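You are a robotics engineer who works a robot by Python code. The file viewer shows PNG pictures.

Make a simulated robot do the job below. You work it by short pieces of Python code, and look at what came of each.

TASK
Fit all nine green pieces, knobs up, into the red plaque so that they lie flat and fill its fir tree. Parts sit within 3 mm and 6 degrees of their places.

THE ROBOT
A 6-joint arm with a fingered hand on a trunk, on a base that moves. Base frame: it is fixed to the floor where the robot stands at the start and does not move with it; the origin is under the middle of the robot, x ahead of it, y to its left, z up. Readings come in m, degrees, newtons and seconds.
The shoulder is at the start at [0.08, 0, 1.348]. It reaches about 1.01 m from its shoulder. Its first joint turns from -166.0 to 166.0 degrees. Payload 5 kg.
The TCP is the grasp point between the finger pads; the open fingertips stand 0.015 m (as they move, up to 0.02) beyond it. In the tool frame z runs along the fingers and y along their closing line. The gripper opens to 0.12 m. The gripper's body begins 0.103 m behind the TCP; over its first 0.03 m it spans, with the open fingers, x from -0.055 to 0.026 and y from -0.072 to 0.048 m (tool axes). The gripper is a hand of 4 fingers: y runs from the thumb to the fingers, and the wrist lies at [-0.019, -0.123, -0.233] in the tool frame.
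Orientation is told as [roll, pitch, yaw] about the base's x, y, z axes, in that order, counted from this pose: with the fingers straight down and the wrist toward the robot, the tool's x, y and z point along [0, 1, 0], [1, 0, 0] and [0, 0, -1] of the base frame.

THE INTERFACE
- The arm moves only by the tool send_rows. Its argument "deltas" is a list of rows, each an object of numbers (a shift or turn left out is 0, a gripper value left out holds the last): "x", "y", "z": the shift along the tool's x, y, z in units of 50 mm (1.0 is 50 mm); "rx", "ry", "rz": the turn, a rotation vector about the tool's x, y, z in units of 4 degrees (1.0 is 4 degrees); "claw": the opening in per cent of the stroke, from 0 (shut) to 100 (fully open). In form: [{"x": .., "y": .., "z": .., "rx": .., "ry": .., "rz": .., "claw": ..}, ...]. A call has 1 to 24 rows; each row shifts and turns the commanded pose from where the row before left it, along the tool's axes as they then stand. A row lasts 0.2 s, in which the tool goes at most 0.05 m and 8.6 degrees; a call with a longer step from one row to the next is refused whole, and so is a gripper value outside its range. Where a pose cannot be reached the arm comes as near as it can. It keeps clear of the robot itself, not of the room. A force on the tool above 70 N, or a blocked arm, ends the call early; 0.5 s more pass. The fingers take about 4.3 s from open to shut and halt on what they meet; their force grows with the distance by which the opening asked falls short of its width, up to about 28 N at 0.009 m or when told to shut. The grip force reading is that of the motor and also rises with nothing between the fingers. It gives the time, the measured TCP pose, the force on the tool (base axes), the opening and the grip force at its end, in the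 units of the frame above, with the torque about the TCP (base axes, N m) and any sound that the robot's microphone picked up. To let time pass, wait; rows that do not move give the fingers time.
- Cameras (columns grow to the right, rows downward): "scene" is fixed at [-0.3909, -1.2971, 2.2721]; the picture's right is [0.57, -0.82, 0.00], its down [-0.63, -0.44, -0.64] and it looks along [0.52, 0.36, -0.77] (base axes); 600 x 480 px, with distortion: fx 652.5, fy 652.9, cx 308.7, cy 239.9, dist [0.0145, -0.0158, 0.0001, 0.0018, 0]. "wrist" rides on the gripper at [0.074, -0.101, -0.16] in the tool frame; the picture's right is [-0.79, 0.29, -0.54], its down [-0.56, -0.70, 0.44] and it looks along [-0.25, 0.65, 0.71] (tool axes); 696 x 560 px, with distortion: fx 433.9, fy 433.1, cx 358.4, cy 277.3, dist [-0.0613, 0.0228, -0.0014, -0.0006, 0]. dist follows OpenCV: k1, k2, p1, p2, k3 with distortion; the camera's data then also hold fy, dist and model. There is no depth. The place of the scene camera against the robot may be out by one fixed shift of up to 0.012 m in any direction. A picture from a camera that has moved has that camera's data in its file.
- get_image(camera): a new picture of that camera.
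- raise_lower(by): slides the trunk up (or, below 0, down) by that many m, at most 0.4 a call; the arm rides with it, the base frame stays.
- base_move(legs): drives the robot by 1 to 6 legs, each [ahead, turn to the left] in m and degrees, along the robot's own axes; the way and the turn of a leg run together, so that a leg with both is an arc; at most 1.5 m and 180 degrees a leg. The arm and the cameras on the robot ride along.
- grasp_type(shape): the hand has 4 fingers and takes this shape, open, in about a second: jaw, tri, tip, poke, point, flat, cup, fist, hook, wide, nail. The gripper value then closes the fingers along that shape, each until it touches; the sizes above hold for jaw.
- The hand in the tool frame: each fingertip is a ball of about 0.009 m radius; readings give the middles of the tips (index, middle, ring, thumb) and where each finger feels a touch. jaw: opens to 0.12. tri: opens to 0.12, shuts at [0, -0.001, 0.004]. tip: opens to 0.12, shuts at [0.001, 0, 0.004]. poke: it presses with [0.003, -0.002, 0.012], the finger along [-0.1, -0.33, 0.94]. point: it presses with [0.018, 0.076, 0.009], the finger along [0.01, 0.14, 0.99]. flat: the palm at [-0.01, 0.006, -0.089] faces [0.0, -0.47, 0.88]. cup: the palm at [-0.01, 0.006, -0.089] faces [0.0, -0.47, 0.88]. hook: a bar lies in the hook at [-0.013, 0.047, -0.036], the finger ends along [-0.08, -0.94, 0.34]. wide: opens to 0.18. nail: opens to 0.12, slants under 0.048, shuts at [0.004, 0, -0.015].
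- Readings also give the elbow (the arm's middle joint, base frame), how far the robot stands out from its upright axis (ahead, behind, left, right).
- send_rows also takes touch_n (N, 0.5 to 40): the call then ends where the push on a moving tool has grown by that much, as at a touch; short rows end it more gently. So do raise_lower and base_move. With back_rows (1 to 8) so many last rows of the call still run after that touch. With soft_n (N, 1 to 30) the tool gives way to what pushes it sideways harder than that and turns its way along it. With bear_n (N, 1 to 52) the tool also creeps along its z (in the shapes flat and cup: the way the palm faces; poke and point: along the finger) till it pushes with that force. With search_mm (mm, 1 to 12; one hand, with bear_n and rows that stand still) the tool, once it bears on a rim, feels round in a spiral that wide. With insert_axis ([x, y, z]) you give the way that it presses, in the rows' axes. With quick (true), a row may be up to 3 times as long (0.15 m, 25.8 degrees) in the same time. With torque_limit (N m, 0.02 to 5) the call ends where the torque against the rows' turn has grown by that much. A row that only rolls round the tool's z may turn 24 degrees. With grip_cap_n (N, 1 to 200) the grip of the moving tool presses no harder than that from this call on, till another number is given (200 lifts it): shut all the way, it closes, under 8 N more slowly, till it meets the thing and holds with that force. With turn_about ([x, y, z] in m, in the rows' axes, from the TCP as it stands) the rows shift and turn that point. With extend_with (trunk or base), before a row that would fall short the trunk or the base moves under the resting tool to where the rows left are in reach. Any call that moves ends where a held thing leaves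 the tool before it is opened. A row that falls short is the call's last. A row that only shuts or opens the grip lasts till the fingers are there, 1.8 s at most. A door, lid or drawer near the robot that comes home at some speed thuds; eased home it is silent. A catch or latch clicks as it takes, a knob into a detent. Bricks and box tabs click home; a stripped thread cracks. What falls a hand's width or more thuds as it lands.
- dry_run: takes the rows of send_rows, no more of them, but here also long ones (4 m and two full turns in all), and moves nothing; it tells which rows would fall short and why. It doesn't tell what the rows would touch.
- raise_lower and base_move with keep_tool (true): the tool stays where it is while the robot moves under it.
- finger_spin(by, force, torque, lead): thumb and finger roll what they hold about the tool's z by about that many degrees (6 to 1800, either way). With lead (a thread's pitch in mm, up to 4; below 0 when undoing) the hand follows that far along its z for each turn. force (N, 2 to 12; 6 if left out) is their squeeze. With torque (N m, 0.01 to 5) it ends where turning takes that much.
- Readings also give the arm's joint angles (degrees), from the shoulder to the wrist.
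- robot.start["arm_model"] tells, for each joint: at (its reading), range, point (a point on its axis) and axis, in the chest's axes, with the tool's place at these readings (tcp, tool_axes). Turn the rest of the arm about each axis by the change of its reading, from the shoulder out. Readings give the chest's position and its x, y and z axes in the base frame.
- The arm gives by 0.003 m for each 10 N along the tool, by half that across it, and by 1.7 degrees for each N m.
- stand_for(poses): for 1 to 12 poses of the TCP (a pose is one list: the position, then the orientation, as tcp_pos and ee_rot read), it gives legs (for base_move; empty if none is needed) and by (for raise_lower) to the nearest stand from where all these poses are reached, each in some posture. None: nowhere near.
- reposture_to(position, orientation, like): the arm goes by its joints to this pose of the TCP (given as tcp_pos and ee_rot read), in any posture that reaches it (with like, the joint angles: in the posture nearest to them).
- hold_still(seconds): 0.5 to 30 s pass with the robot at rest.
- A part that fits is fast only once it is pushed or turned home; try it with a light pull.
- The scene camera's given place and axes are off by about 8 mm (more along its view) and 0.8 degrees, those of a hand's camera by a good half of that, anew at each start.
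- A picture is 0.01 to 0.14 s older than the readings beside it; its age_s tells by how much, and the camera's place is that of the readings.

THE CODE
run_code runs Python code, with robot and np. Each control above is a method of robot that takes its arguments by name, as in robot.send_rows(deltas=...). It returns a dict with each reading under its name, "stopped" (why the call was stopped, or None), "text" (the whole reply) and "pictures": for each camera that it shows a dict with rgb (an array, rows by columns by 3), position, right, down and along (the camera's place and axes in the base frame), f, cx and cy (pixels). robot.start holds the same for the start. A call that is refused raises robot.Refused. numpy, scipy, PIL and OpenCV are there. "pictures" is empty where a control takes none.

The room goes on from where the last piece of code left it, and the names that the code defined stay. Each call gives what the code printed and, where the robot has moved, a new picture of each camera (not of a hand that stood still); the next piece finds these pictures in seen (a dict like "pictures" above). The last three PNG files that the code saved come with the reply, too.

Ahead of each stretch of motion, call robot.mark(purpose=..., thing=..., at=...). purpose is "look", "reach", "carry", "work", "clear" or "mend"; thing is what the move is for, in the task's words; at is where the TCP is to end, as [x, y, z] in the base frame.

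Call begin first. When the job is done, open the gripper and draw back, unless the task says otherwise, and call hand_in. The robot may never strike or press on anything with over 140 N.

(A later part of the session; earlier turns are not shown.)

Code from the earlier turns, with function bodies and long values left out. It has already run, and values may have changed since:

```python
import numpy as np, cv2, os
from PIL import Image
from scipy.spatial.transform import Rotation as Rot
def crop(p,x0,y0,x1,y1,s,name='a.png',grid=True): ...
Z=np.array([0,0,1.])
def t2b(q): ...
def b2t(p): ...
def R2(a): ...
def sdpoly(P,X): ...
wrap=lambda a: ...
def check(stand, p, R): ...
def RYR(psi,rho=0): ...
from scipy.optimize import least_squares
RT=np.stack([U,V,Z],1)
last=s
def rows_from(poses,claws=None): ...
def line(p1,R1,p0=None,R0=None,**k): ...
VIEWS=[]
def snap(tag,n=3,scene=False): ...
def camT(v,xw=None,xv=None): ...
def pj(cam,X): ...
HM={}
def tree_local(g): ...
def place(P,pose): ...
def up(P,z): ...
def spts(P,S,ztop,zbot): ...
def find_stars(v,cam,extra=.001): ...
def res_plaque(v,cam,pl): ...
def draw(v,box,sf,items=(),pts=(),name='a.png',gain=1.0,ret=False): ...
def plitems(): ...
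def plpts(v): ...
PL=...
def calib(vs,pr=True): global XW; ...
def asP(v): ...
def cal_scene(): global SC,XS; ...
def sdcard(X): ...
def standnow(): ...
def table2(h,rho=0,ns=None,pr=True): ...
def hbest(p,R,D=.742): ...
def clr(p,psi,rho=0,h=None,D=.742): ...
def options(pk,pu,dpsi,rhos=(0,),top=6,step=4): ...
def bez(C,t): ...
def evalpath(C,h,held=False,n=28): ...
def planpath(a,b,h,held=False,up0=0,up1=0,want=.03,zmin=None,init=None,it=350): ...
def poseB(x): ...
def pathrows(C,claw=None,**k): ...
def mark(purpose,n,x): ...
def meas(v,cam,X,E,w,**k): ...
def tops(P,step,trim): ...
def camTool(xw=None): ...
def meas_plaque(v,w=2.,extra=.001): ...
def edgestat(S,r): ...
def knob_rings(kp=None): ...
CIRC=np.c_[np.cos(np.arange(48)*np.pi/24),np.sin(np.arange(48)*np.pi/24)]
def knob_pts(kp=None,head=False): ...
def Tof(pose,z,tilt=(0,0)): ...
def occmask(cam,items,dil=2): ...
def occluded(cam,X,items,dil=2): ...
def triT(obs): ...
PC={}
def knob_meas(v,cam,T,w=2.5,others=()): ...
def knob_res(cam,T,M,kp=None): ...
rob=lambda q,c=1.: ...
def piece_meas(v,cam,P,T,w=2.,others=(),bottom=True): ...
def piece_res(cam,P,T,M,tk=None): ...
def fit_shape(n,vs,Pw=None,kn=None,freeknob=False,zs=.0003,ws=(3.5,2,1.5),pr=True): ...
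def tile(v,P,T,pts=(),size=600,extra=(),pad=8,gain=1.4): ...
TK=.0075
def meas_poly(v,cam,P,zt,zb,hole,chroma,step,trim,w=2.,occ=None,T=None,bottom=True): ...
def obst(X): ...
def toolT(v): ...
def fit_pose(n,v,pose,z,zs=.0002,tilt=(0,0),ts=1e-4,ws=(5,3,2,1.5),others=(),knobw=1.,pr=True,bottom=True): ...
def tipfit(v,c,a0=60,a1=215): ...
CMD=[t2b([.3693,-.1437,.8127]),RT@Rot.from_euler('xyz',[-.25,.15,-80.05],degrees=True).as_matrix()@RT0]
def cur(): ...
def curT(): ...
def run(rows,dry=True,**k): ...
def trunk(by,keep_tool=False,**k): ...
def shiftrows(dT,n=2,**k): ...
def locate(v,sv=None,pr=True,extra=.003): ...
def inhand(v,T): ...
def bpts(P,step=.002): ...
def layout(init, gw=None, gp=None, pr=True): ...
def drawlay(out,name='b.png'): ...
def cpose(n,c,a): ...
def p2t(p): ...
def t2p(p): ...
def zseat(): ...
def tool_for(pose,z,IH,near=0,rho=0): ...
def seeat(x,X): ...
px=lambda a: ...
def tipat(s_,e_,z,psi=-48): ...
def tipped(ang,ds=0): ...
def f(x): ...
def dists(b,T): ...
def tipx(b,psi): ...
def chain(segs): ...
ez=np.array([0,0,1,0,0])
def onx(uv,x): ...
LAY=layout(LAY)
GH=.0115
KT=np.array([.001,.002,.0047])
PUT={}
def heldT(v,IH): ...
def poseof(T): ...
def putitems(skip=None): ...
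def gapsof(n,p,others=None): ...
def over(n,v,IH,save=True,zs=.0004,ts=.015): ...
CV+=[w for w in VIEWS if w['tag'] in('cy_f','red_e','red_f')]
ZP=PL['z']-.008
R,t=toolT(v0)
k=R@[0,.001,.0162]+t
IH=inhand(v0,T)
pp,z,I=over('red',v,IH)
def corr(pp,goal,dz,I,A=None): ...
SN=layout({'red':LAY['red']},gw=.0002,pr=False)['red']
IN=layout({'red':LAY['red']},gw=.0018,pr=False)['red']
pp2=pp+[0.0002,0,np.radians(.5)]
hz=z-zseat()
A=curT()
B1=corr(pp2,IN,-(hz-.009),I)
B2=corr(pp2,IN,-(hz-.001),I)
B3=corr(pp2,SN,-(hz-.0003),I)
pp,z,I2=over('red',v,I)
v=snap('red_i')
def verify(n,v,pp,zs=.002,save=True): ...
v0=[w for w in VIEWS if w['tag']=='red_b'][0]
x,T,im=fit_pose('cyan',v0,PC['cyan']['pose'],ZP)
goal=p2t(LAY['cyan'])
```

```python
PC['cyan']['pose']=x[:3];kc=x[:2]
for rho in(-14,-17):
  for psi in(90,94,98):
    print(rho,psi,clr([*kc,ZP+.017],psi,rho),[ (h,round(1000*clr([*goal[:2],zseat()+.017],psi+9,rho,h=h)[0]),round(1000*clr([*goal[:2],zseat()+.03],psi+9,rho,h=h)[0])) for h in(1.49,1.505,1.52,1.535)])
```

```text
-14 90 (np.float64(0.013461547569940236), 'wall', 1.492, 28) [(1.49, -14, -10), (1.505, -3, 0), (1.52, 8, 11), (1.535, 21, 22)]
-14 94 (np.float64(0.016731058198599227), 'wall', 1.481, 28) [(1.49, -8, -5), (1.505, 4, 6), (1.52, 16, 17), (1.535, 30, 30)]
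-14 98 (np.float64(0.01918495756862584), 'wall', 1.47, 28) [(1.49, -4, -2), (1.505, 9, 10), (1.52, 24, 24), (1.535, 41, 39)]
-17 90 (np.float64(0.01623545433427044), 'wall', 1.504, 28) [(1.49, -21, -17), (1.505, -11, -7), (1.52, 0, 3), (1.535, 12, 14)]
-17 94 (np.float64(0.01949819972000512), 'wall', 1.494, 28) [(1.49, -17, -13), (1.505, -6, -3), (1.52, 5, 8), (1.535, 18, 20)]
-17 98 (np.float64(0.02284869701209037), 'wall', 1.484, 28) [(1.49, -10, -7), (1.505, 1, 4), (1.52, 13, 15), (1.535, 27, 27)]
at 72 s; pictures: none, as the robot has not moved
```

```python
def grasp_x(k,psi,rho=0,gh=None):
    gh=gh or max(GH,.0097+.011*abs(np.sin(np.radians(rho))));return np.r_[np.r_[k[:2],ZP+gh]-RYR(psi,rho)@KT,psi,rho]
KT=np.array([-.0003,.0018,.0047])
G=grasp_x(kc,98,-14);h1=1.473;h=standnow()[3];B=G+ez*.028-[.004,0,0,0,0];print(G,clr(G[:3],98,-14,h=h1))
C,E=planpath(curT(),B+ez*(h-h1),h)
if E[:,0].min()>.015 and E[:,1].min()>2:
    mark('reach','cyan',G);run(pathrows(C,claw=16));v=snap('cy_j');v['mask']=HM['t18'];trunk(h1-h);v=snap('cy_k',scene=True);v['mask']=HM['t18'];v['items']=putitems();locate(v)
    x,T,im=fit_pose('cyan',v,PC['cyan']['pose'],ZP);Image.fromarray(im).save('a.png');print(last['fingertips'])
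```

```text
[  0.4874  -0.2018   0.8058  98.     -14.    ] (np.float64(0.02034838174878464), 'wall', 1.473, 27)
path: clear 24 mm, joint margin 14, Dmax 0.7435, zmax 0.886, q7 jump 1
t 74.7 stop None T [ 0.4827 -0.2038  0.8863] [-13.9  -0.1  97.9] F [0.3, -0.7, -0.2] w 0.0171 g 0.1 q [-10.5, 36.0, 0.0, 43.4, 39.3, -68.1, -102.1] chest 1.5253
   meas-cmd mm [-0.7 -2.   0.2]
t 75.9 stop None T [ 0.4835 -0.2045  0.8352] [-14.   0.  98.] F [0.0, -0.1, -0.3] w 0.0171 g 0.0 q [-10.5, 35.9, 0.0, 43.3, 39.3, -68.0, -102.2] chest 1.4733
   meas-cmd mm [ 0.2 -2.7  1.4]
cy_k xv [ 0.02  0.08 -0.05] [ 0.05 -0.88  0.46] sd [0.08 0.08 0.13] n 122 3 med 0.11 vis-cmd [-0.5 -3.7  1.1]
cyan uv [ 0.4883 -0.2002] yaw 168.55 z 0.7890 tilt [0. 0.] sd [0.1  0.12 0.19 0.19 0.01 0.01] [(0, 1, 12, 0.27), (1, 0, 15, -0.03), (2, 0, 29, 0.1), (2, 1, 18, -0.12), (3, 0, 9, -0.26), (4, 0, 13, 0.09)]
[[0.0116, 0.0192, 0.0048], [-0.0106, 0.0188, 0.0055], [-0.0333, -0.008, -0.0663], [-0.0003, -0.0184, 0.0037]]
at 76 s; pictures: scene, wrist, a.png
```

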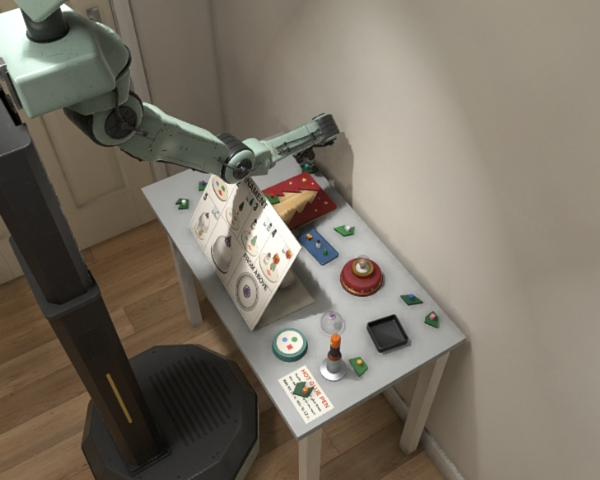

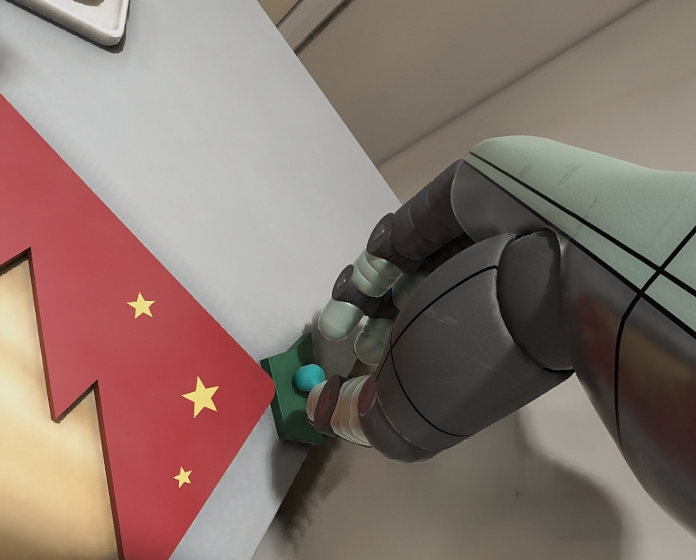

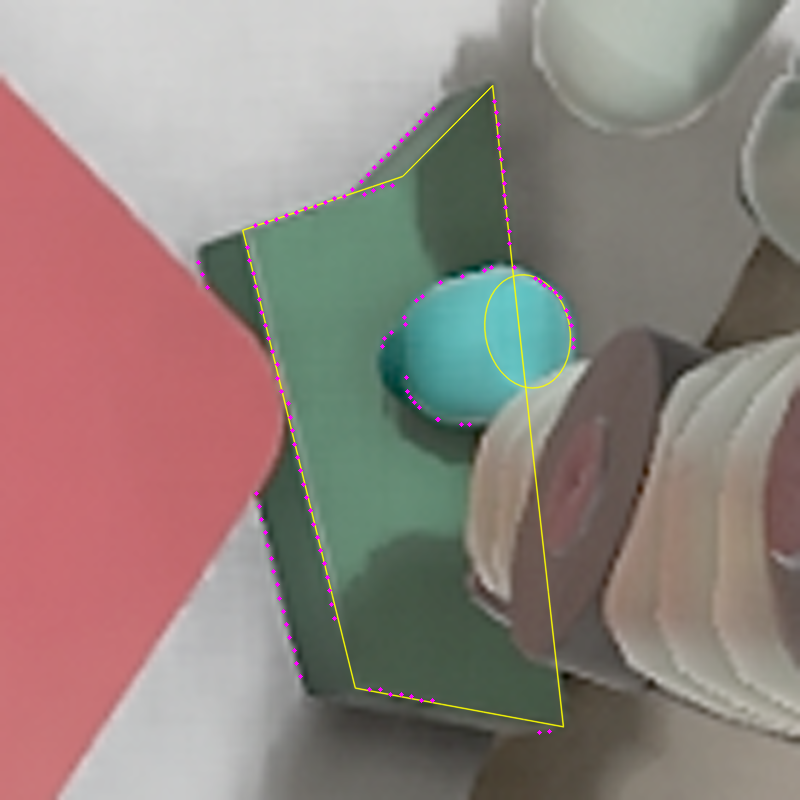

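```python
def sync(v):
    R,t=toolT(v);CMD[0]=t2b(t);CMD[1]=RT@R
def grip(v,k,psi,rho=0,gh=None,cap=3):
    sync(v);A=curT();G=grasp_x(k,psi,rho,gh);G[3]=A[3]+(G[3]-A[3]+180)%360-180;M=G.copy();M[2]=A[2]-.004;Cg=[A,M,(M+G)/2,G];E=evalpath(Cg,standnow()[3],n=6);print('clear',E[:,0].min(),'D',E[:,2].max(),'jm',E[:,1].min())
    assert E[:,0].min()>.004 and E[:,2].max()<.7475
    run(pathrows(Cg,vmax=.011)+[dict(claw=0),dict()],grip_cap_n=cap);print(last['fingertips'],last.get('touch'))
def after_grip(n,tag,pose,z=None):
    v=snap(tag);v['mask']=HM['t0'];v['items']=putitems();locate(v);x,T,im=fit_pose(n,v,pose,z or ZP,zs=.0003,ts=.01);Image.fromarray(im).save('a.png');I=inhand(v,T);print('in hand',I[1]);return v,I
grip(v,x[:2],98,-14);v,IH=after_grip('cyan','cy_l',x[:3])
```

```text
clear 0.01178891741986137 D 0.742575965264097 jm 27.13418449368173
t 78.4 stop None T [ 0.488  -0.201   0.8069] [-13.9  -0.1  98. ] F [-0.7, -0.8, 2.7] w 0.0 g 2.7 q [-10.7, 41.6, 0.0, 27.4, 42.6, -60.2, -109.5] chest 1.4734
   meas-cmd mm [0.8 1.2 1.1]
[[0.0123, 0.0108, 0.0047], [-0.0118, 0.0106, 0.0047], [-0.0333, -0.0077, -0.0697], [0.0, -0.011, 0.0035]] [[0.0109, 0.0088, 0.0106], [-0.0059, 0.0076, 0.0045], None, [-0.0005, -0.0031, 0.0046]]
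cy_l xv [0.03 0.03 0.05] [ 0.98 -0.78  0.72] sd [0.06 0.06 0.11] n 120 3 med 0.13 vis-cmd [ 0.7 -0.2  0.9]
cyan uv [ 0.4907 -0.199 ] yaw 171.27 z 0.7890 tilt [ 0.2 -0.5] sd [0.24 0.2  0.51 0.3  0.53 0.52] [(2, 0, 17, 0.04), (2, 1, 9, -0.25), (3, 0, 18, -0.02), (4, 0, 1, 0.82)]
in hand [0.001  0.0028 0.0181]
at 78 s; pictures: scene, wrist, a.png
```

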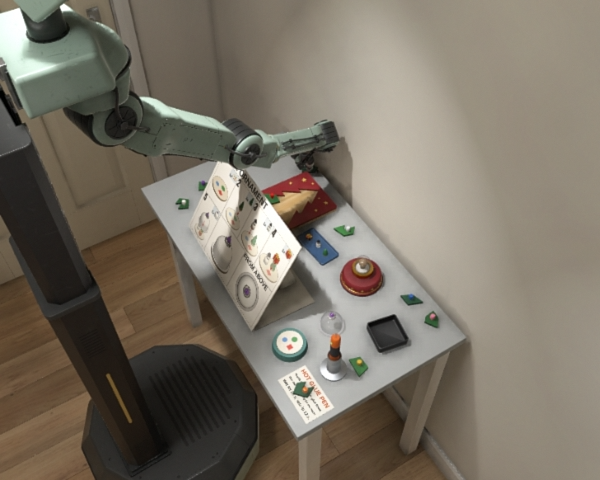

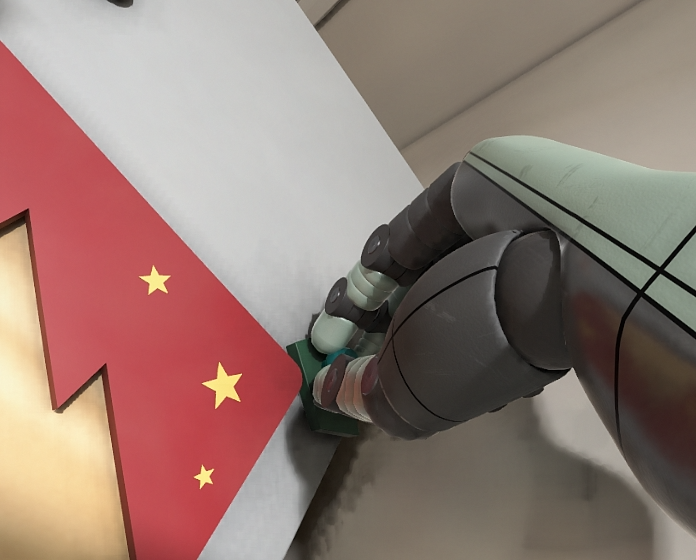

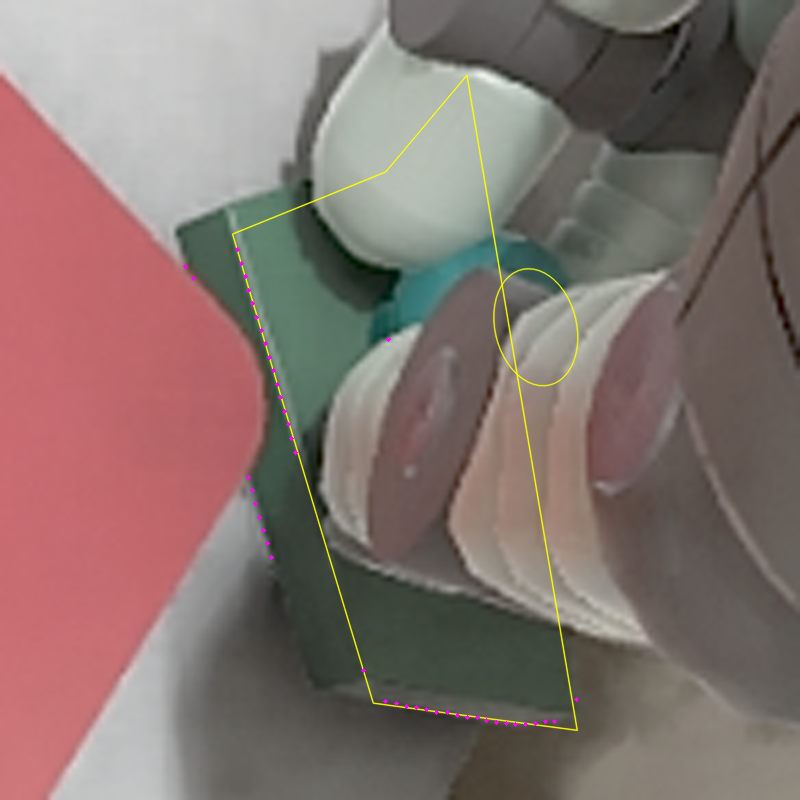

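```python
x,T,im=fit_pose('cyan',v,[.4895,-.1965,np.radians(171)],ZP,zs=.001,ts=.05,ws=(2.5,2,1.5));IH=inhand(v,T);print(IH[1])
goal=p2t(LAY['cyan']);mark('carry','cyan',np.r_[goal[:2],zseat()+.017])
A=curT();run(pathrows([A,A+[-.001,.002,.007,0,0]],vmax=.005));print(last['fingertips'],last.get('touch'))
v=snap('cy_m');v['mask']=HM['t0'];locate(v);p,z,tl=poseof(heldT(v,IH));x,T,im2=fit_pose('cyan',v,p,z,zs=.001,tilt=tl,ts=.1,ws=(3,2,1.5));print(inhand(v,T)[1]);Image.fromarray(np.hstack([im,im2])).save('a.png')
```

```text
cyan uv [ 0.489  -0.1975] yaw 170.56 z 0.7889 tilt [ 1.4 -2. ] sd [0.47 0.5  1.8  0.76 1.63 2.01] [(1, 0, 5, 0.06), (2, 0, 18, 0.01), (2, 1, 11, -0.03), (3, 0, 1, 0.0)]
[0.0025 0.0046 0.0178]
t 79.5 stop None T [ 0.4868 -0.198   0.8128] [-14.   0.  98.] F [-0.1, -0.6, -0.5] w 0.0 g 3.3 q [-11.0, 39.8, 0.0, 32.0, 41.5, -62.0, -107.2] chest 1.4733
   meas-cmd mm [ 0.6  2.2 -0. ]
[[0.0123, 0.0108, 0.0047], [-0.0118, 0.0106, 0.0047], [-0.0331, -0.0068, -0.0708], [0.0, -0.011, 0.0035]] [[0.0056, 0.0067, 0.0061], [-0.0061, 0.0068, 0.0041], None, [0.0, -0.003, 0.0038]]
cy_m xv [ 0.03  0.11 -0.03] [ 0.23 -0.17  0.81] sd [0.06 0.06 0.12] n 116 3 med 0.13 vis-cmd [-0.2  0.3 -0.6]
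cyan uv [ 0.4872 -0.1955] yaw 166.98 z 0.7949 tilt [-2.1 -6. ] sd [0.47 0.6  1.24 0.82 1.74 1.29] [(1, 0, 5, 0.07), (2, 0, 18, -0.01), (2, 1, 1, -0.11), (3, 0, 3, 0.67), (4, 0, 2, 0.09)]
[0.0023 0.0041 0.0173]
at 80 s; pictures: scene, wrist, a.png
```

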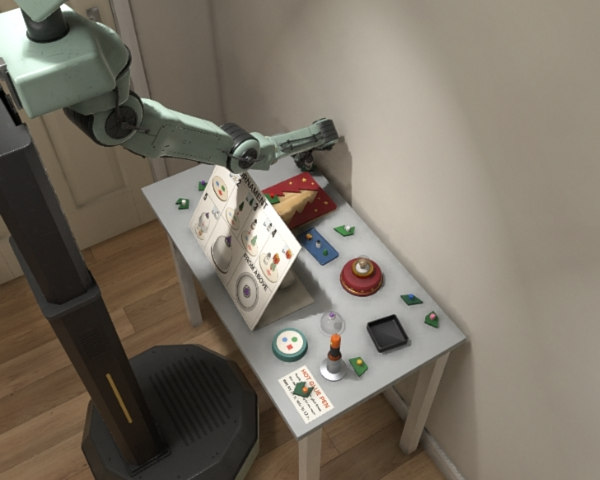

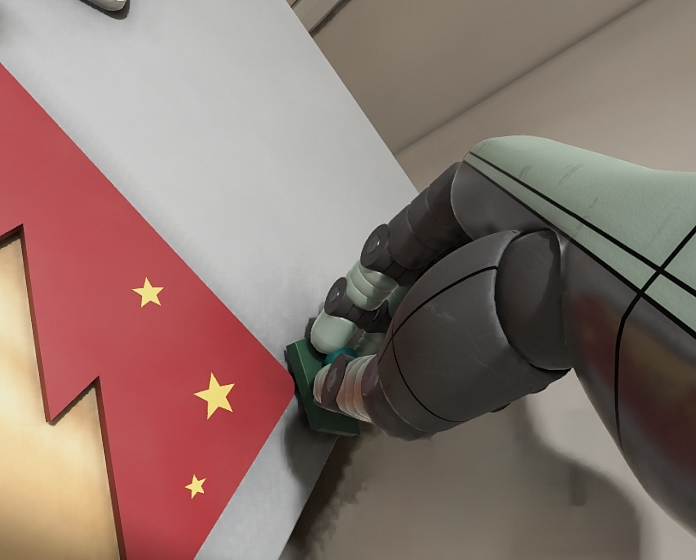

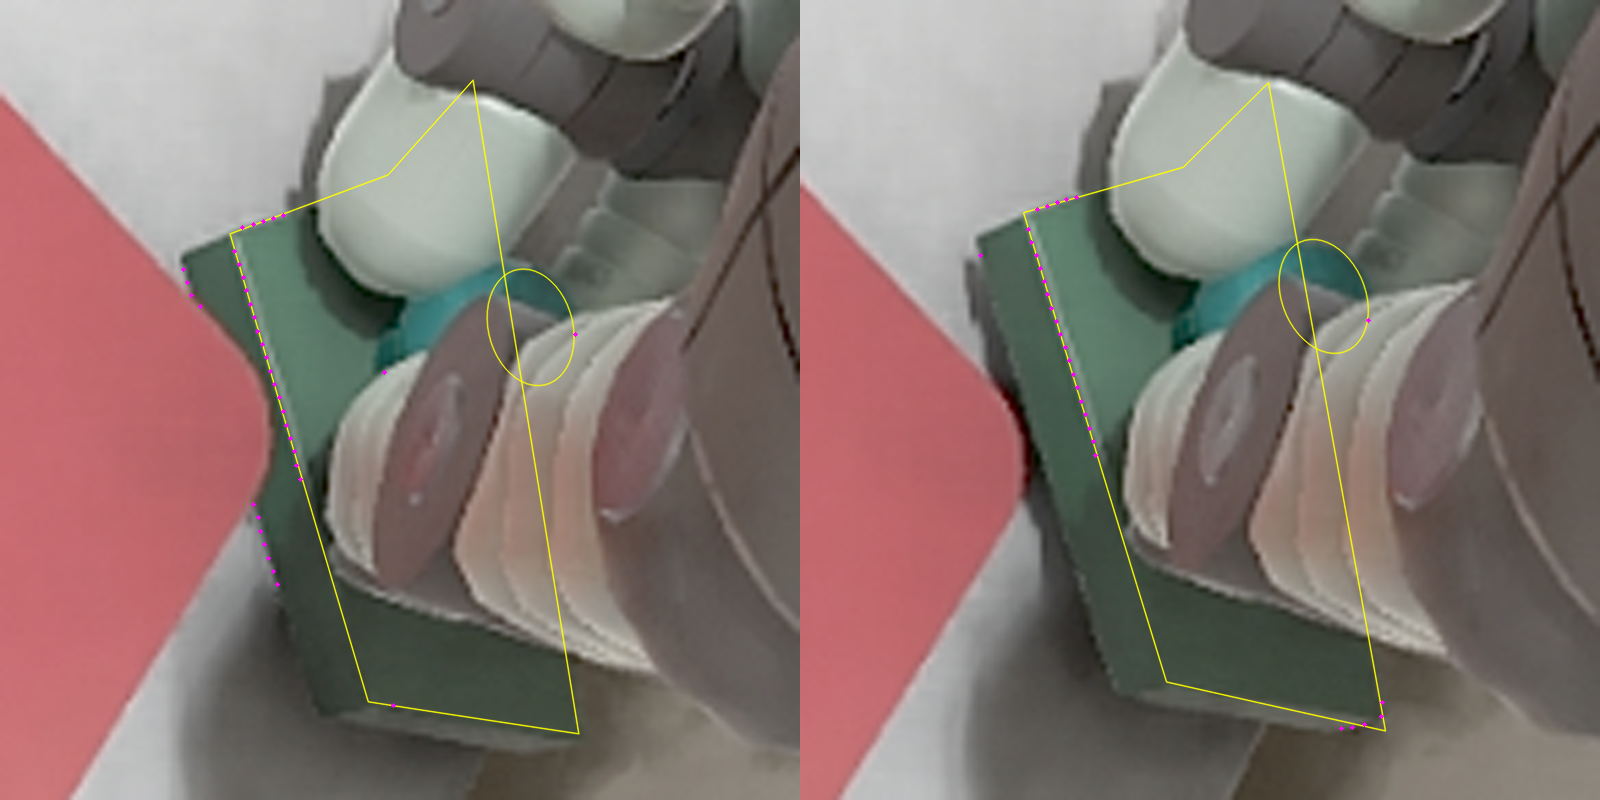

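```python
INc=layout({'cyan':LAY['cyan']},pr=True)['cyan']
B=tool_for(p2t(INc),zseat()+.013,IH,100,-14);h1=1.532;print(B,clr(B[:3],B[3],-14,h=h1),clr(B[:3]-[0,0,.013],B[3],-14,h=h1))
A=curT();M=np.array([.462,-.228,B[2]+.003,106,-14]);C1=[A,A+ez*.02,A+ez*.022+[-.008,-.005,0,2,0],M];h=standnow()[3]
print(evalpath(C1,h,n=6).T,evalpath([M,B],h1,n=4).T,[clr(M[:3],M[3],-14,h=hh) for hh in(1.49,1.51)])
```

```text
gap wall 0.99 piece 1.00
cyan0-T8 1.1 0.9; cyan3-T10 1.0 1.0; cyan4-T9 1.0 1.0
[  0.4289  -0.3001   0.8293 105.133  -14.    ] (np.float64(0.03094933501934359), 'card', 1.532, 41) (np.float64(0.03119672306248085), 'card', 1.532, 37)
[[   0.0216    0.0178    0.0146    0.0114    0.0081    0.0046]
 [  31.3053   35.9536   39.1189   41.4401   42.7461   39.6563]
 [   0.738     0.7318    0.7269    0.723     0.7197    0.7171]
 [   0.8128    0.8228    0.8291    0.8323    0.8332    0.8323]
 [-106.6506 -104.6219 -104.0439 -104.7076 -106.5471 -109.5452]] [[   0.        0.0438    0.0426    0.0309]
 [   0.       28.6298   36.7192   41.3366]
 [   0.7522    0.7411    0.7307    0.7212]
 [   0.8323    0.8313    0.8303    0.8293]
 [      nan -120.1912 -119.0427 -118.9702]] [(np.float64(0.022168753960014283), 'card', 1.49, 39), (np.float64(0.033918439368099726), 'wall', 1.51, 31)]
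at 80 s; pictures: b.png
```

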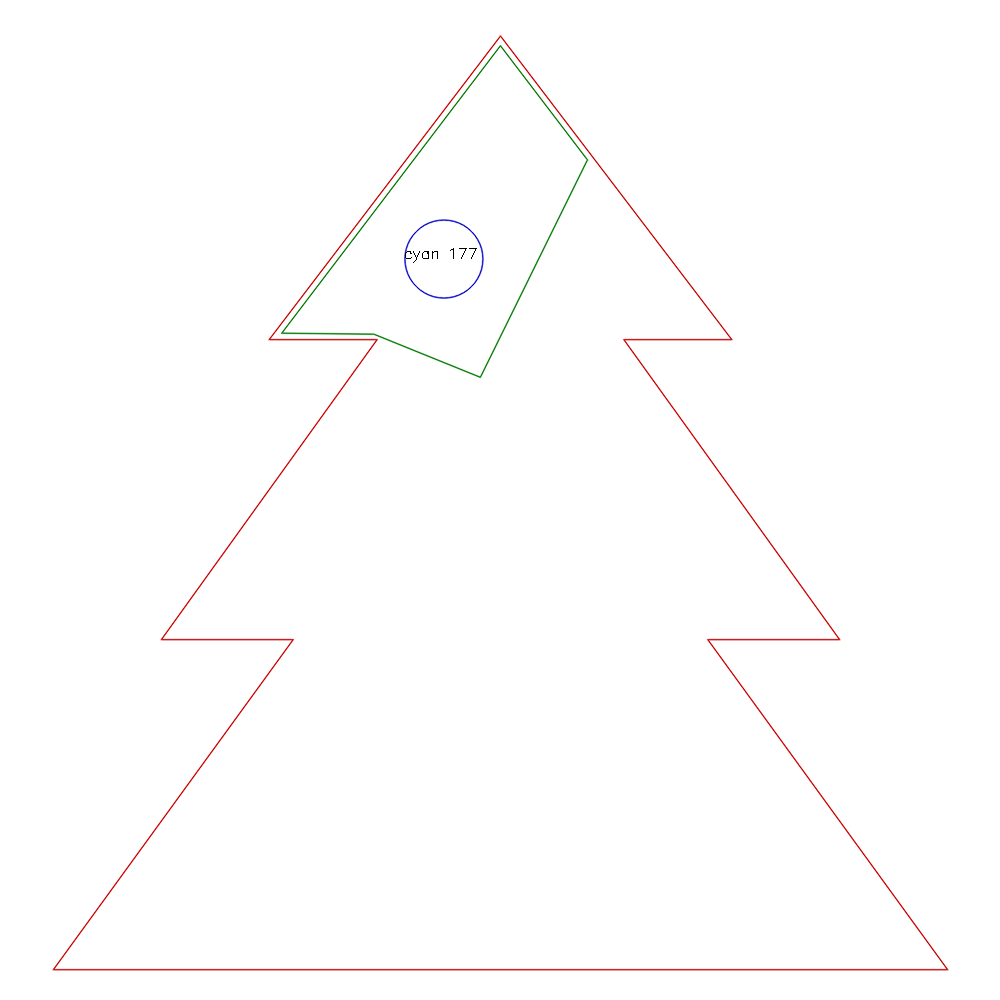

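```python
A2=A+ez*.026;M=np.array([.448,-.255,B[2]+.004,108,-14]);h1=1.53
E1=evalpath([A2,M],h+.026,n=5);E2=evalpath([M,B],h1,n=4);print(E1.T[[0,2]],E2.T[[0,2]])
assert min(E1[:,0].min(),E2[:,0].min())>.014
trunk(.026);run(pathrows([curT(),M],vmax=.016));assert not last['stopped']
trunk(h1-standnow()[3],keep_tool=True);run(pathrows([curT(),B],vmax=.016));print(last['fingertips'],last.get('touch'))
v=snap('cy_n',scene=True);v['mask']=HM['t0'];pp,z,I=over('cyan',v,IH,zs=.0007,ts=.06)
```

```text
[[0.0216 0.0289 0.0306 0.0245 0.0196]
 [0.738  0.7333 0.7289 0.7247 0.7209]] [[0.0419 0.0455 0.0369 0.0292]
 [0.7399 0.7329 0.7262 0.7199]]
t 80.5 stop None T [ 0.4873 -0.1986  0.8384] [-13.9   0.   98. ] F [-0.1, -0.2, -0.6] w 0.0 g 2.9 q [-10.9, 39.5, 0.0, 32.7, 41.4, -62.4, -106.9] chest 1.4997
   meas-cmd mm [ 1.2  1.6 -0.4]
t 82.2 stop None T [ 0.4487 -0.254   0.8336] [-14.1   0.1 107.7] F [-0.4, -0.3, -0.2] w 0.0011 g 2.9 q [-5.8, 32.6, 0.0, 44.8, 40.3, -75.4, -115.0] chest 1.4997
   meas-cmd mm [0.7 1.  0.3]
t 83.5 stop None T [ 0.4479 -0.2535  0.8323] [-14.    0.1 107.7] F [0.1, 0.6, 0.8] w 0.0 g 3.0 q [-5.8, 36.6, 0.0, 31.5, 42.2, -68.5, -121.3] chest 1.5301
   meas-cmd mm [-0.1  1.5 -1. ]
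t 84.8 stop None T [ 0.4283 -0.2975  0.8281] [-14.1   0.  105.1] F [0.1, -0.2, -0.1] w 0.0 g 3.2 q [-1.5, 28.8, 0.0, 45.0, 41.0, -73.8, -118.6] chest 1.5301
   meas-cmd mm [-0.6  2.5 -1.2]
[[0.0122, 0.0115, 0.005], [-0.0118, 0.0106, 0.0047], [-0.0335, -0.0071, -0.0714], [0.0, -0.011, 0.0035]] [[0.0045, 0.0062, 0.0059], [-0.0066, 0.0067, 0.0039], None, [0.0006, -0.0029, 0.0043]]
cy_n xv [-0.04  0.05  0.01] [-0.59 -1.14 -0.76] sd [0.06 0.05 0.07] n 211 2 med 0.13 vis-cmd [-0.5  0.8 -0.5]
cyan uv [ 0.4311 -0.2944] yaw 178.43 z 0.8110 tilt [ 3.  -3.4] sd [0.46 0.51 0.66 0.69 1.5  0.85] [(2, 0, 15, -0.0), (2, 1, 2, -0.02), (3, 0, 18, -0.02), (4, 0, 1, 0.07)]
in plaque [51.8196 10.2315] yaw 178.25 height 12.5 gaps {'T0': -1.11, 'T1': 1.96, 'T10': 0.66} | slip [-1.91 -0.54  0.46] [-1.1 -1.7 -0.6]
at 85 s; pictures: scene, wrist, a.png
```

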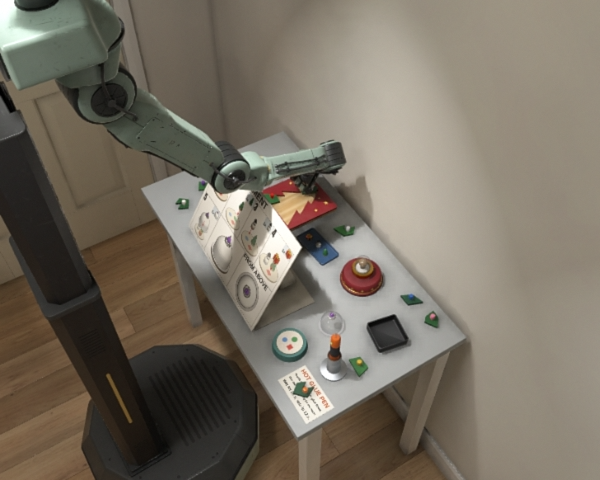

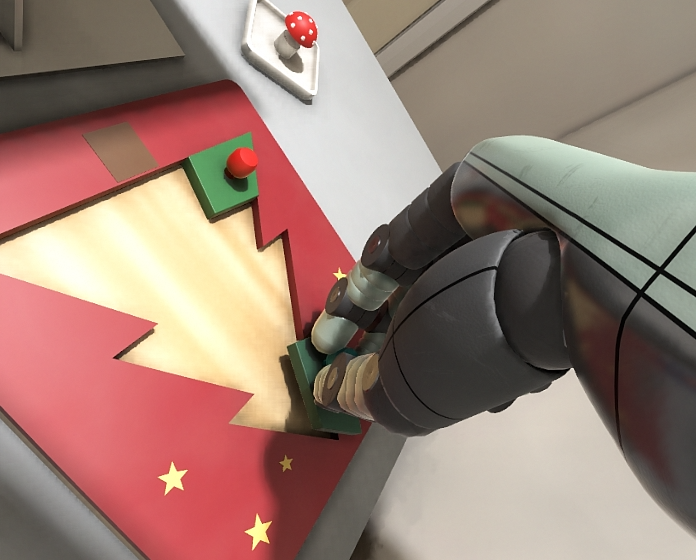

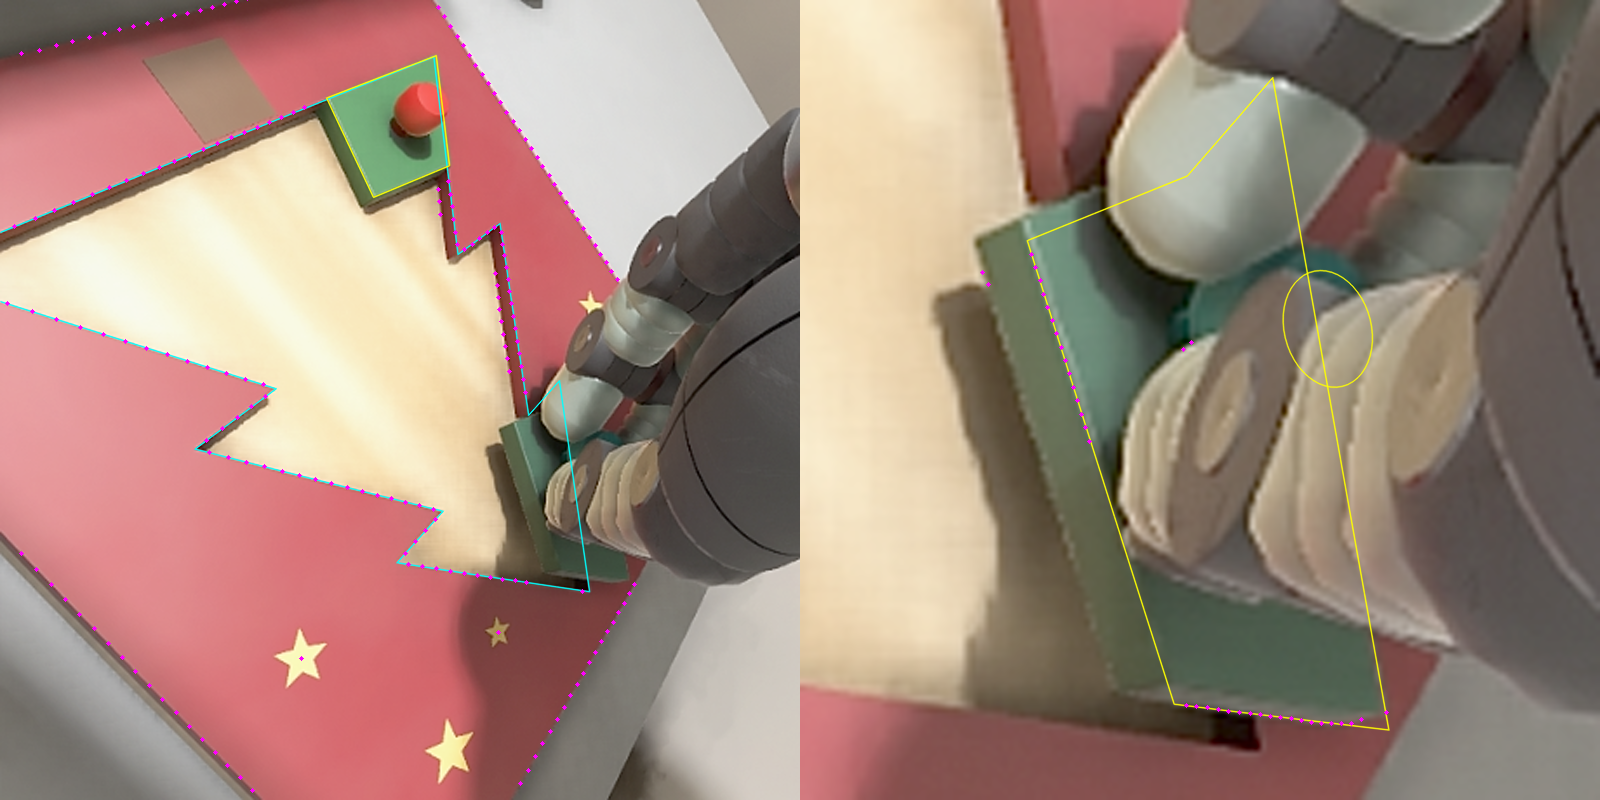

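```python
def zoom(v,x0,y0,x1,y1,sf,gain=1.6,name='a.png'):
    crop(np.clip(255*(v['rgb']/255.)**(1/gain),0,255).astype(np.uint8),x0,y0,x1,y1,sf,name)
zoom(v,280,325,380,445,10)
```

```text
at 85 s; pictures: a.png
```

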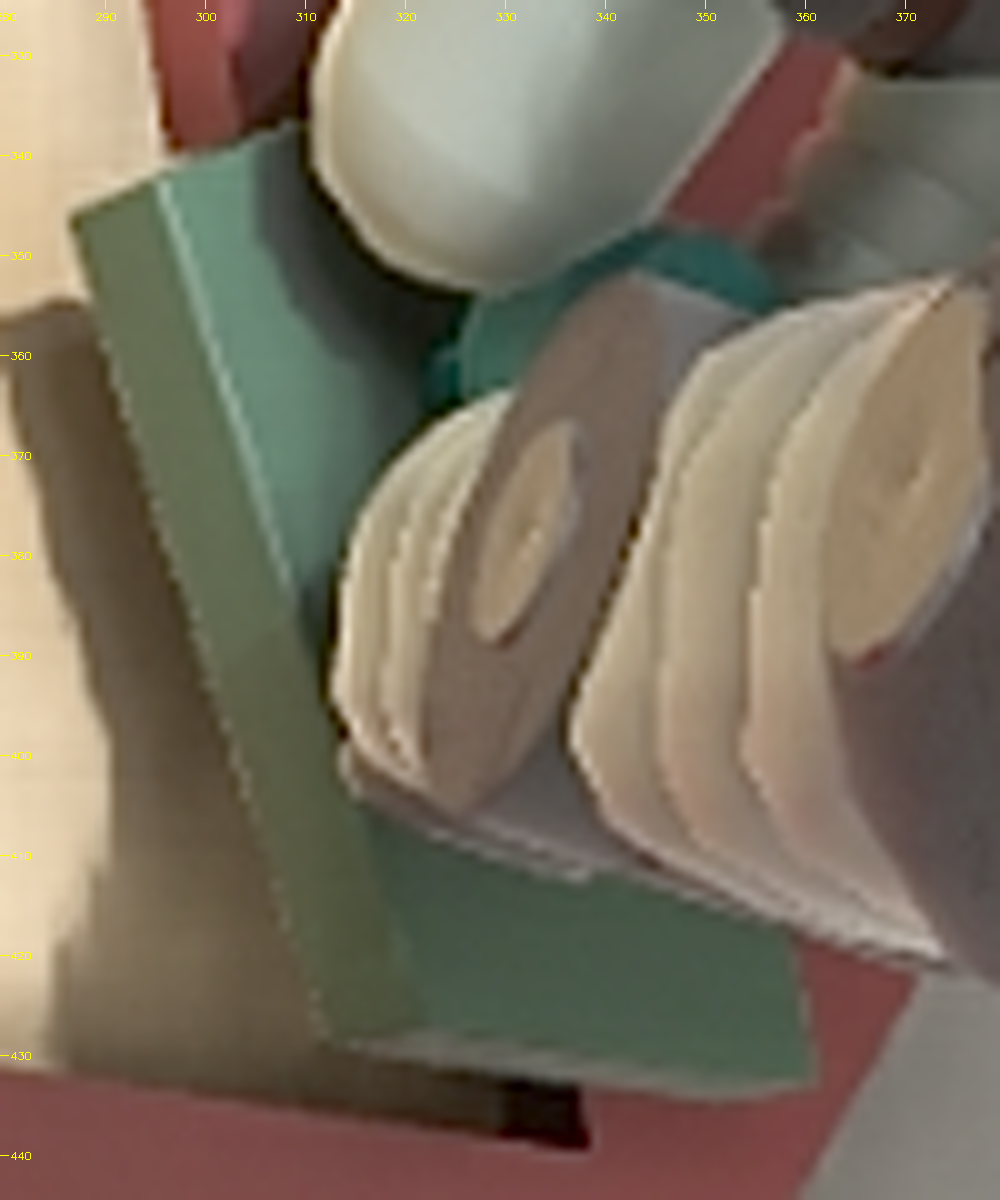

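```python
def fit_manual(n,v,T0,corners,lines=(),knob=(),zs=.0007,ts=.06,org=(0,0),sf=1):
    cam=camT(v);P=PC[n]['P'];p,z,tl=poseof(T0);xi=np.r_[p,z,tl];cv=lambda a:np.array(org)+(np.array(a,float)+.5)/sf-.5
    def f(x):
        T=Tof(x[:3],x[3],x[4:]);r=[(x-xi)/[.01,.01,.3,zs,ts,ts]];W=lambda i,l:T[0]@np.r_[P[i%len(P)],-TK*l]+T[1]
        for i,l,uv,sd in corners: r.append((pj(cam,W(i,l))[0]-cv(uv))/sd)
        for i,l,uv in lines: a,b=pj(cam,[W(i,l),W(i+1,l)]);d=(b-a)/np.linalg.norm(b-a);r.append([(cv(uv)-a)@[-d[1],d[0]]/.35])
        if len(knob):
            q=pj(cam,knob_pts(head=True)@T[0].T+T[1]);r.append([((cv(uv)@CIRC.T)-(q@CIRC.T).max(0)).max()/.7 for uv in knob])
        return np.concatenate(r)
    o=least_squares(f,xi,x_scale=[1e-3,1e-3,.03,1e-3,.03,.03]);x=o.x;T=Tof(x[:3],x[3],x[4:]);sd=np.sqrt(np.diag(np.linalg.inv(o.jac.T@o.jac)))
    print(n,'uv',x[:2],'yaw %.2f z %.4f'%(np.degrees(x[2]),x[3]),'tilt',np.degrees(x[4:]).round(1),'sd',(sd*[1e3,1e3,57.3,1e3,57.3,57.3]).round(2),'res',o.fun.round(1));return x,T,tile(v,P,T,size=800,pad=14,gain=1.7,extra=[(up(P,-TK)@T[0].T+T[1],(0,255,255))])
x,T,im=fit_manual('cyan',v,heldT(v,IH),[(2,0,(157,176),.4),(2,1,(70,218),.4),(3,1,(327,1043),.5),(3,0,(427,1027),.5),(4,0,(818,1084),.4)],[(1,0,(295,122)),(3,1,(720,1100)),(4,0,(793,940))],[(690,228),(462,345),(778,295)],org=(280,325),sf=10)
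Image.fromarray(im).save('a.png');I=inhand(v,T);print(I[1],IH[1],'knob at finger level',I[1]+I[0][:,2]*.013)
pb=t2p(np.r_[(T[0]@[0,0,-TK]+T[1])[:2],x[2]]);print(t2p(x[:3]),pb,gapsof('cyan',pb),INc,x[3]-zseat())
```

```text
cyan uv [ 0.4295 -0.2938] yaw 177.50 z 0.8115 tilt [ 1.5 -3.9] sd [0.24 0.37 0.39 0.48 0.79 0.57] res [ 0.   0.1 -0.   0.6 -0.  -0.6  0.3  0.2 -0.3 -0.8  0.2  0.1 -0.  -0.3  0.1 -0.1  1.1  0.1  0.2 -0.3 -1.1  0.3]
[0.0019 0.005  0.0175] [0.0025 0.0046 0.0178] knob at finger level [-0.0004  0.0049  0.0047]
[0.0502 0.0108 3.0949] [0.0507 0.011  3.0949] {'T0': -0.55, 'T1': 0.62, 'T10': 1.92} [0.0502 0.0094 3.0966] 0.01295469035579011
at 85 s; pictures: a.png
```

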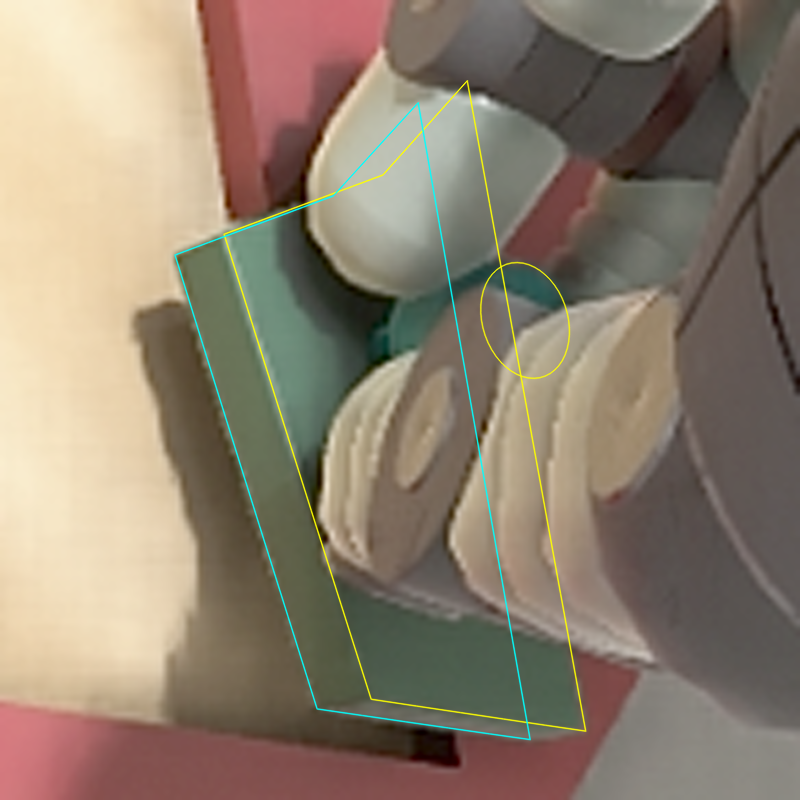

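```python
def toolgoal(pp,hz,I,tiltgain=1.):
    T=Tof(p2t(pp),zseat()+hz);R=T[0]@I[0].T;return t2b(T[1]-R@I[1]),RT@R
def goto(goals,**k):
    Ps=[cur()]
    for (p,R),vm in goals:
        q,d,kk,jm=check(standnow(),b2t(p),RT.T@R);assert q is not None and d>.006 and jm>1.5 and q[3]>np.radians(21),(d,kk,jm,q)
        Ps+=line(p,R,*Ps[-1],vmax=vm,wmax=3)[1:]
    return run(rows_from(Ps),**k)
def recheck(n,tag,I,ref=None):
    v=snap(tag);v['mask']=HM['t0']
    for it in range(2): v['items']=[(PC[n]['P']*1.06,heldT(v,I))]+putitems(n);locate(v,pr=it==1)
    T=heldT(v,I);p,z,tl=poseof(T);pp=t2p(p);print('in plaque',pp[:2]*1000,'yaw %.2f'%np.degrees(wrap(pp[2])),'height %.1f'%((z-zseat())*1000),'tilt',np.degrees(tl).round(1),gapsof(n,pp),last.get('touch'))
    ex=[(up(PC[n]['P'],-TK)@T[0].T+T[1],(0,255,255))]
    Image.fromarray(tile(v,PC[n]['P'],T,size=900,pad=25,gain=1.7,extra=ex)).save('a.png');return v,pp,z
sync(v);goto([(toolgoal(INc,.0085,I),.004)]);v,pp,z=recheck('cyan','cy_o',I)
```

```text
t 85.9 stop None T [ 0.4307 -0.2974  0.8251] [ -9.8   0.6 105. ] F [0.4, 0.1, -0.9] w 0.0 g 2.7 q [-2.1, 33.8, 0.0, 35.9, 39.5, -73.2, -117.9] chest 1.5301
   meas-cmd mm [1.  2.8 0.5]
cy_o xv [ 0.02  0.04 -0.01] [ 0.17 -1.84 -0.35] sd [0.06 0.05 0.08] n 210 2 med 0.15 vis-cmd [0.4 0.2 0.1]
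in plaque [50.6584  9.5958] yaw 177.32 height 8.5 tilt [-0.2  0.1] {'T0': 0.58, 'T1': 1.35, 'T10': 0.84} [[0.0052, 0.0074, 0.0059], [-0.0059, 0.0069, 0.0039], None, [0.0001, -0.0027, 0.0036]]
at 86 s; pictures: scene, wrist, a.png
```

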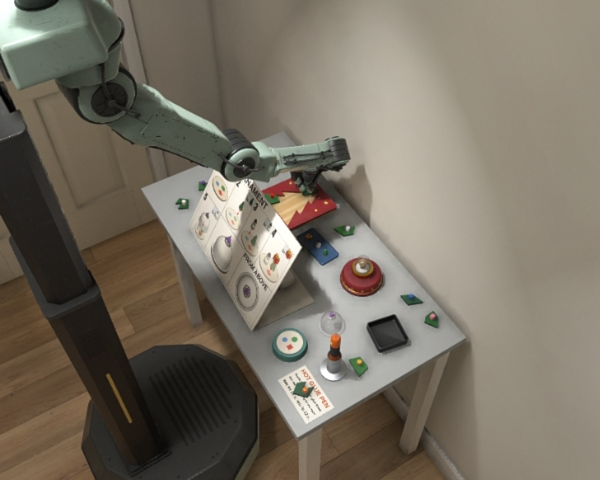

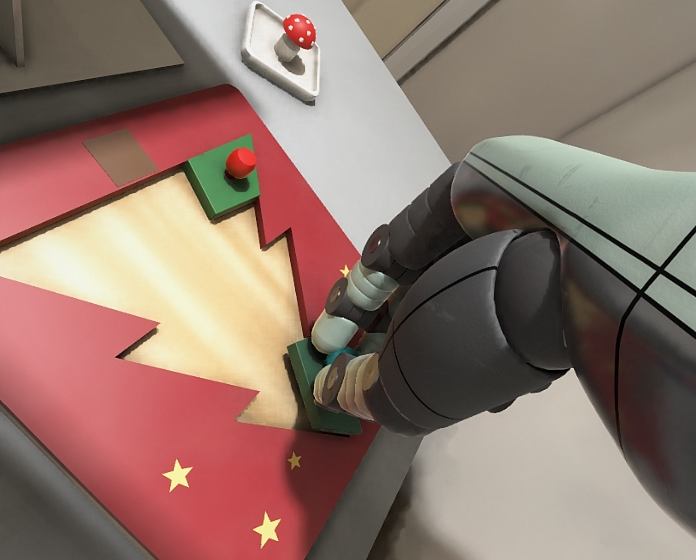

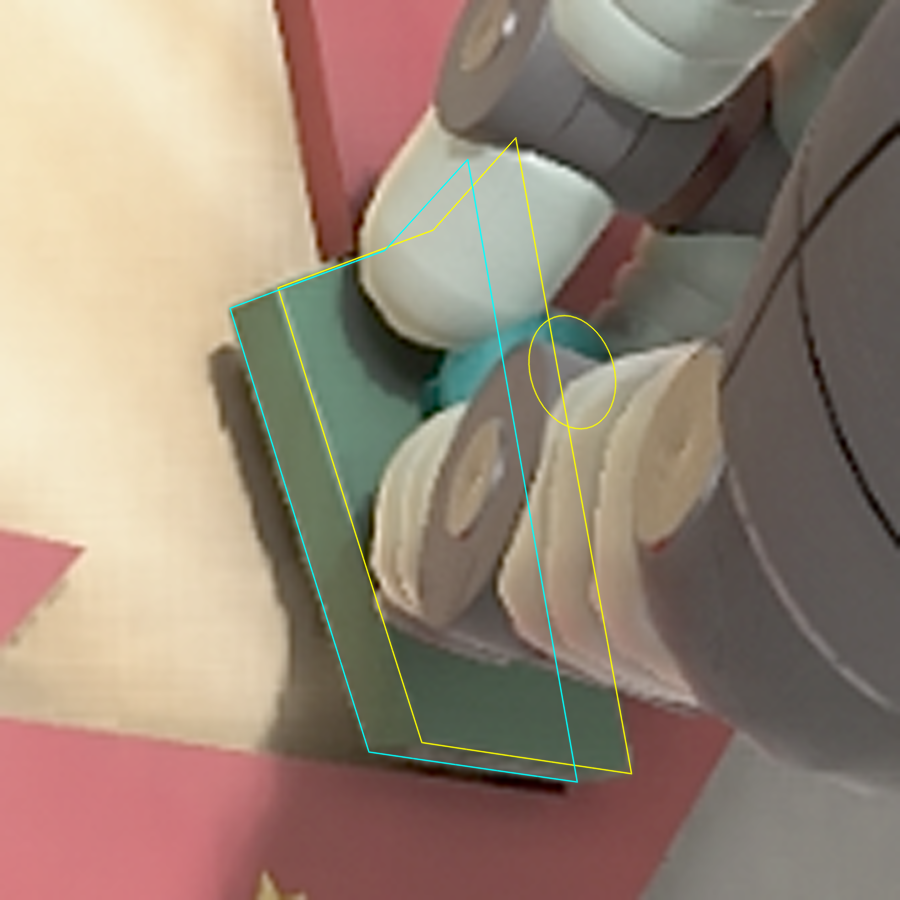

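```python
sync(v);goto([(toolgoal(INc,.001,I),.003),(toolgoal(INc+[.0007,.0004,0],.0003,I),.003)],touch_n=3);v,pp,z=recheck('cyan','cy_p',I)
```

```text
t 87.5 stop None T [ 0.4297 -0.2987  0.8161] [ -9.8   0.6 105. ] F [0.9, -0.8, 0.7] w 0.0 g 3.0 q [-2.0, 35.0, 0.0, 32.2, 40.0, -71.3, -119.5] chest 1.5301
   meas-cmd mm [-0.8  1.1 -0.3]
cy_p xv [-0.02  0.07  0.04] [ 0.54  0.76 -0.29] sd [0.05 0.05 0.08] n 206 2 med 0.15 vis-cmd [-0.5 -0.4  0.6]
in plaque [50.3901  9.3808] yaw 177.30 height 0.9 tilt [-0.2  0.1] {'T0': 0.9, 'T1': 1.08, 'T10': 0.82} [[0.0045, 0.0072, 0.0068], [-0.0052, 0.0065, 0.0037], None, [-0.0002, -0.003, 0.0035]]
at 88 s; pictures: scene, wrist, a.png
```

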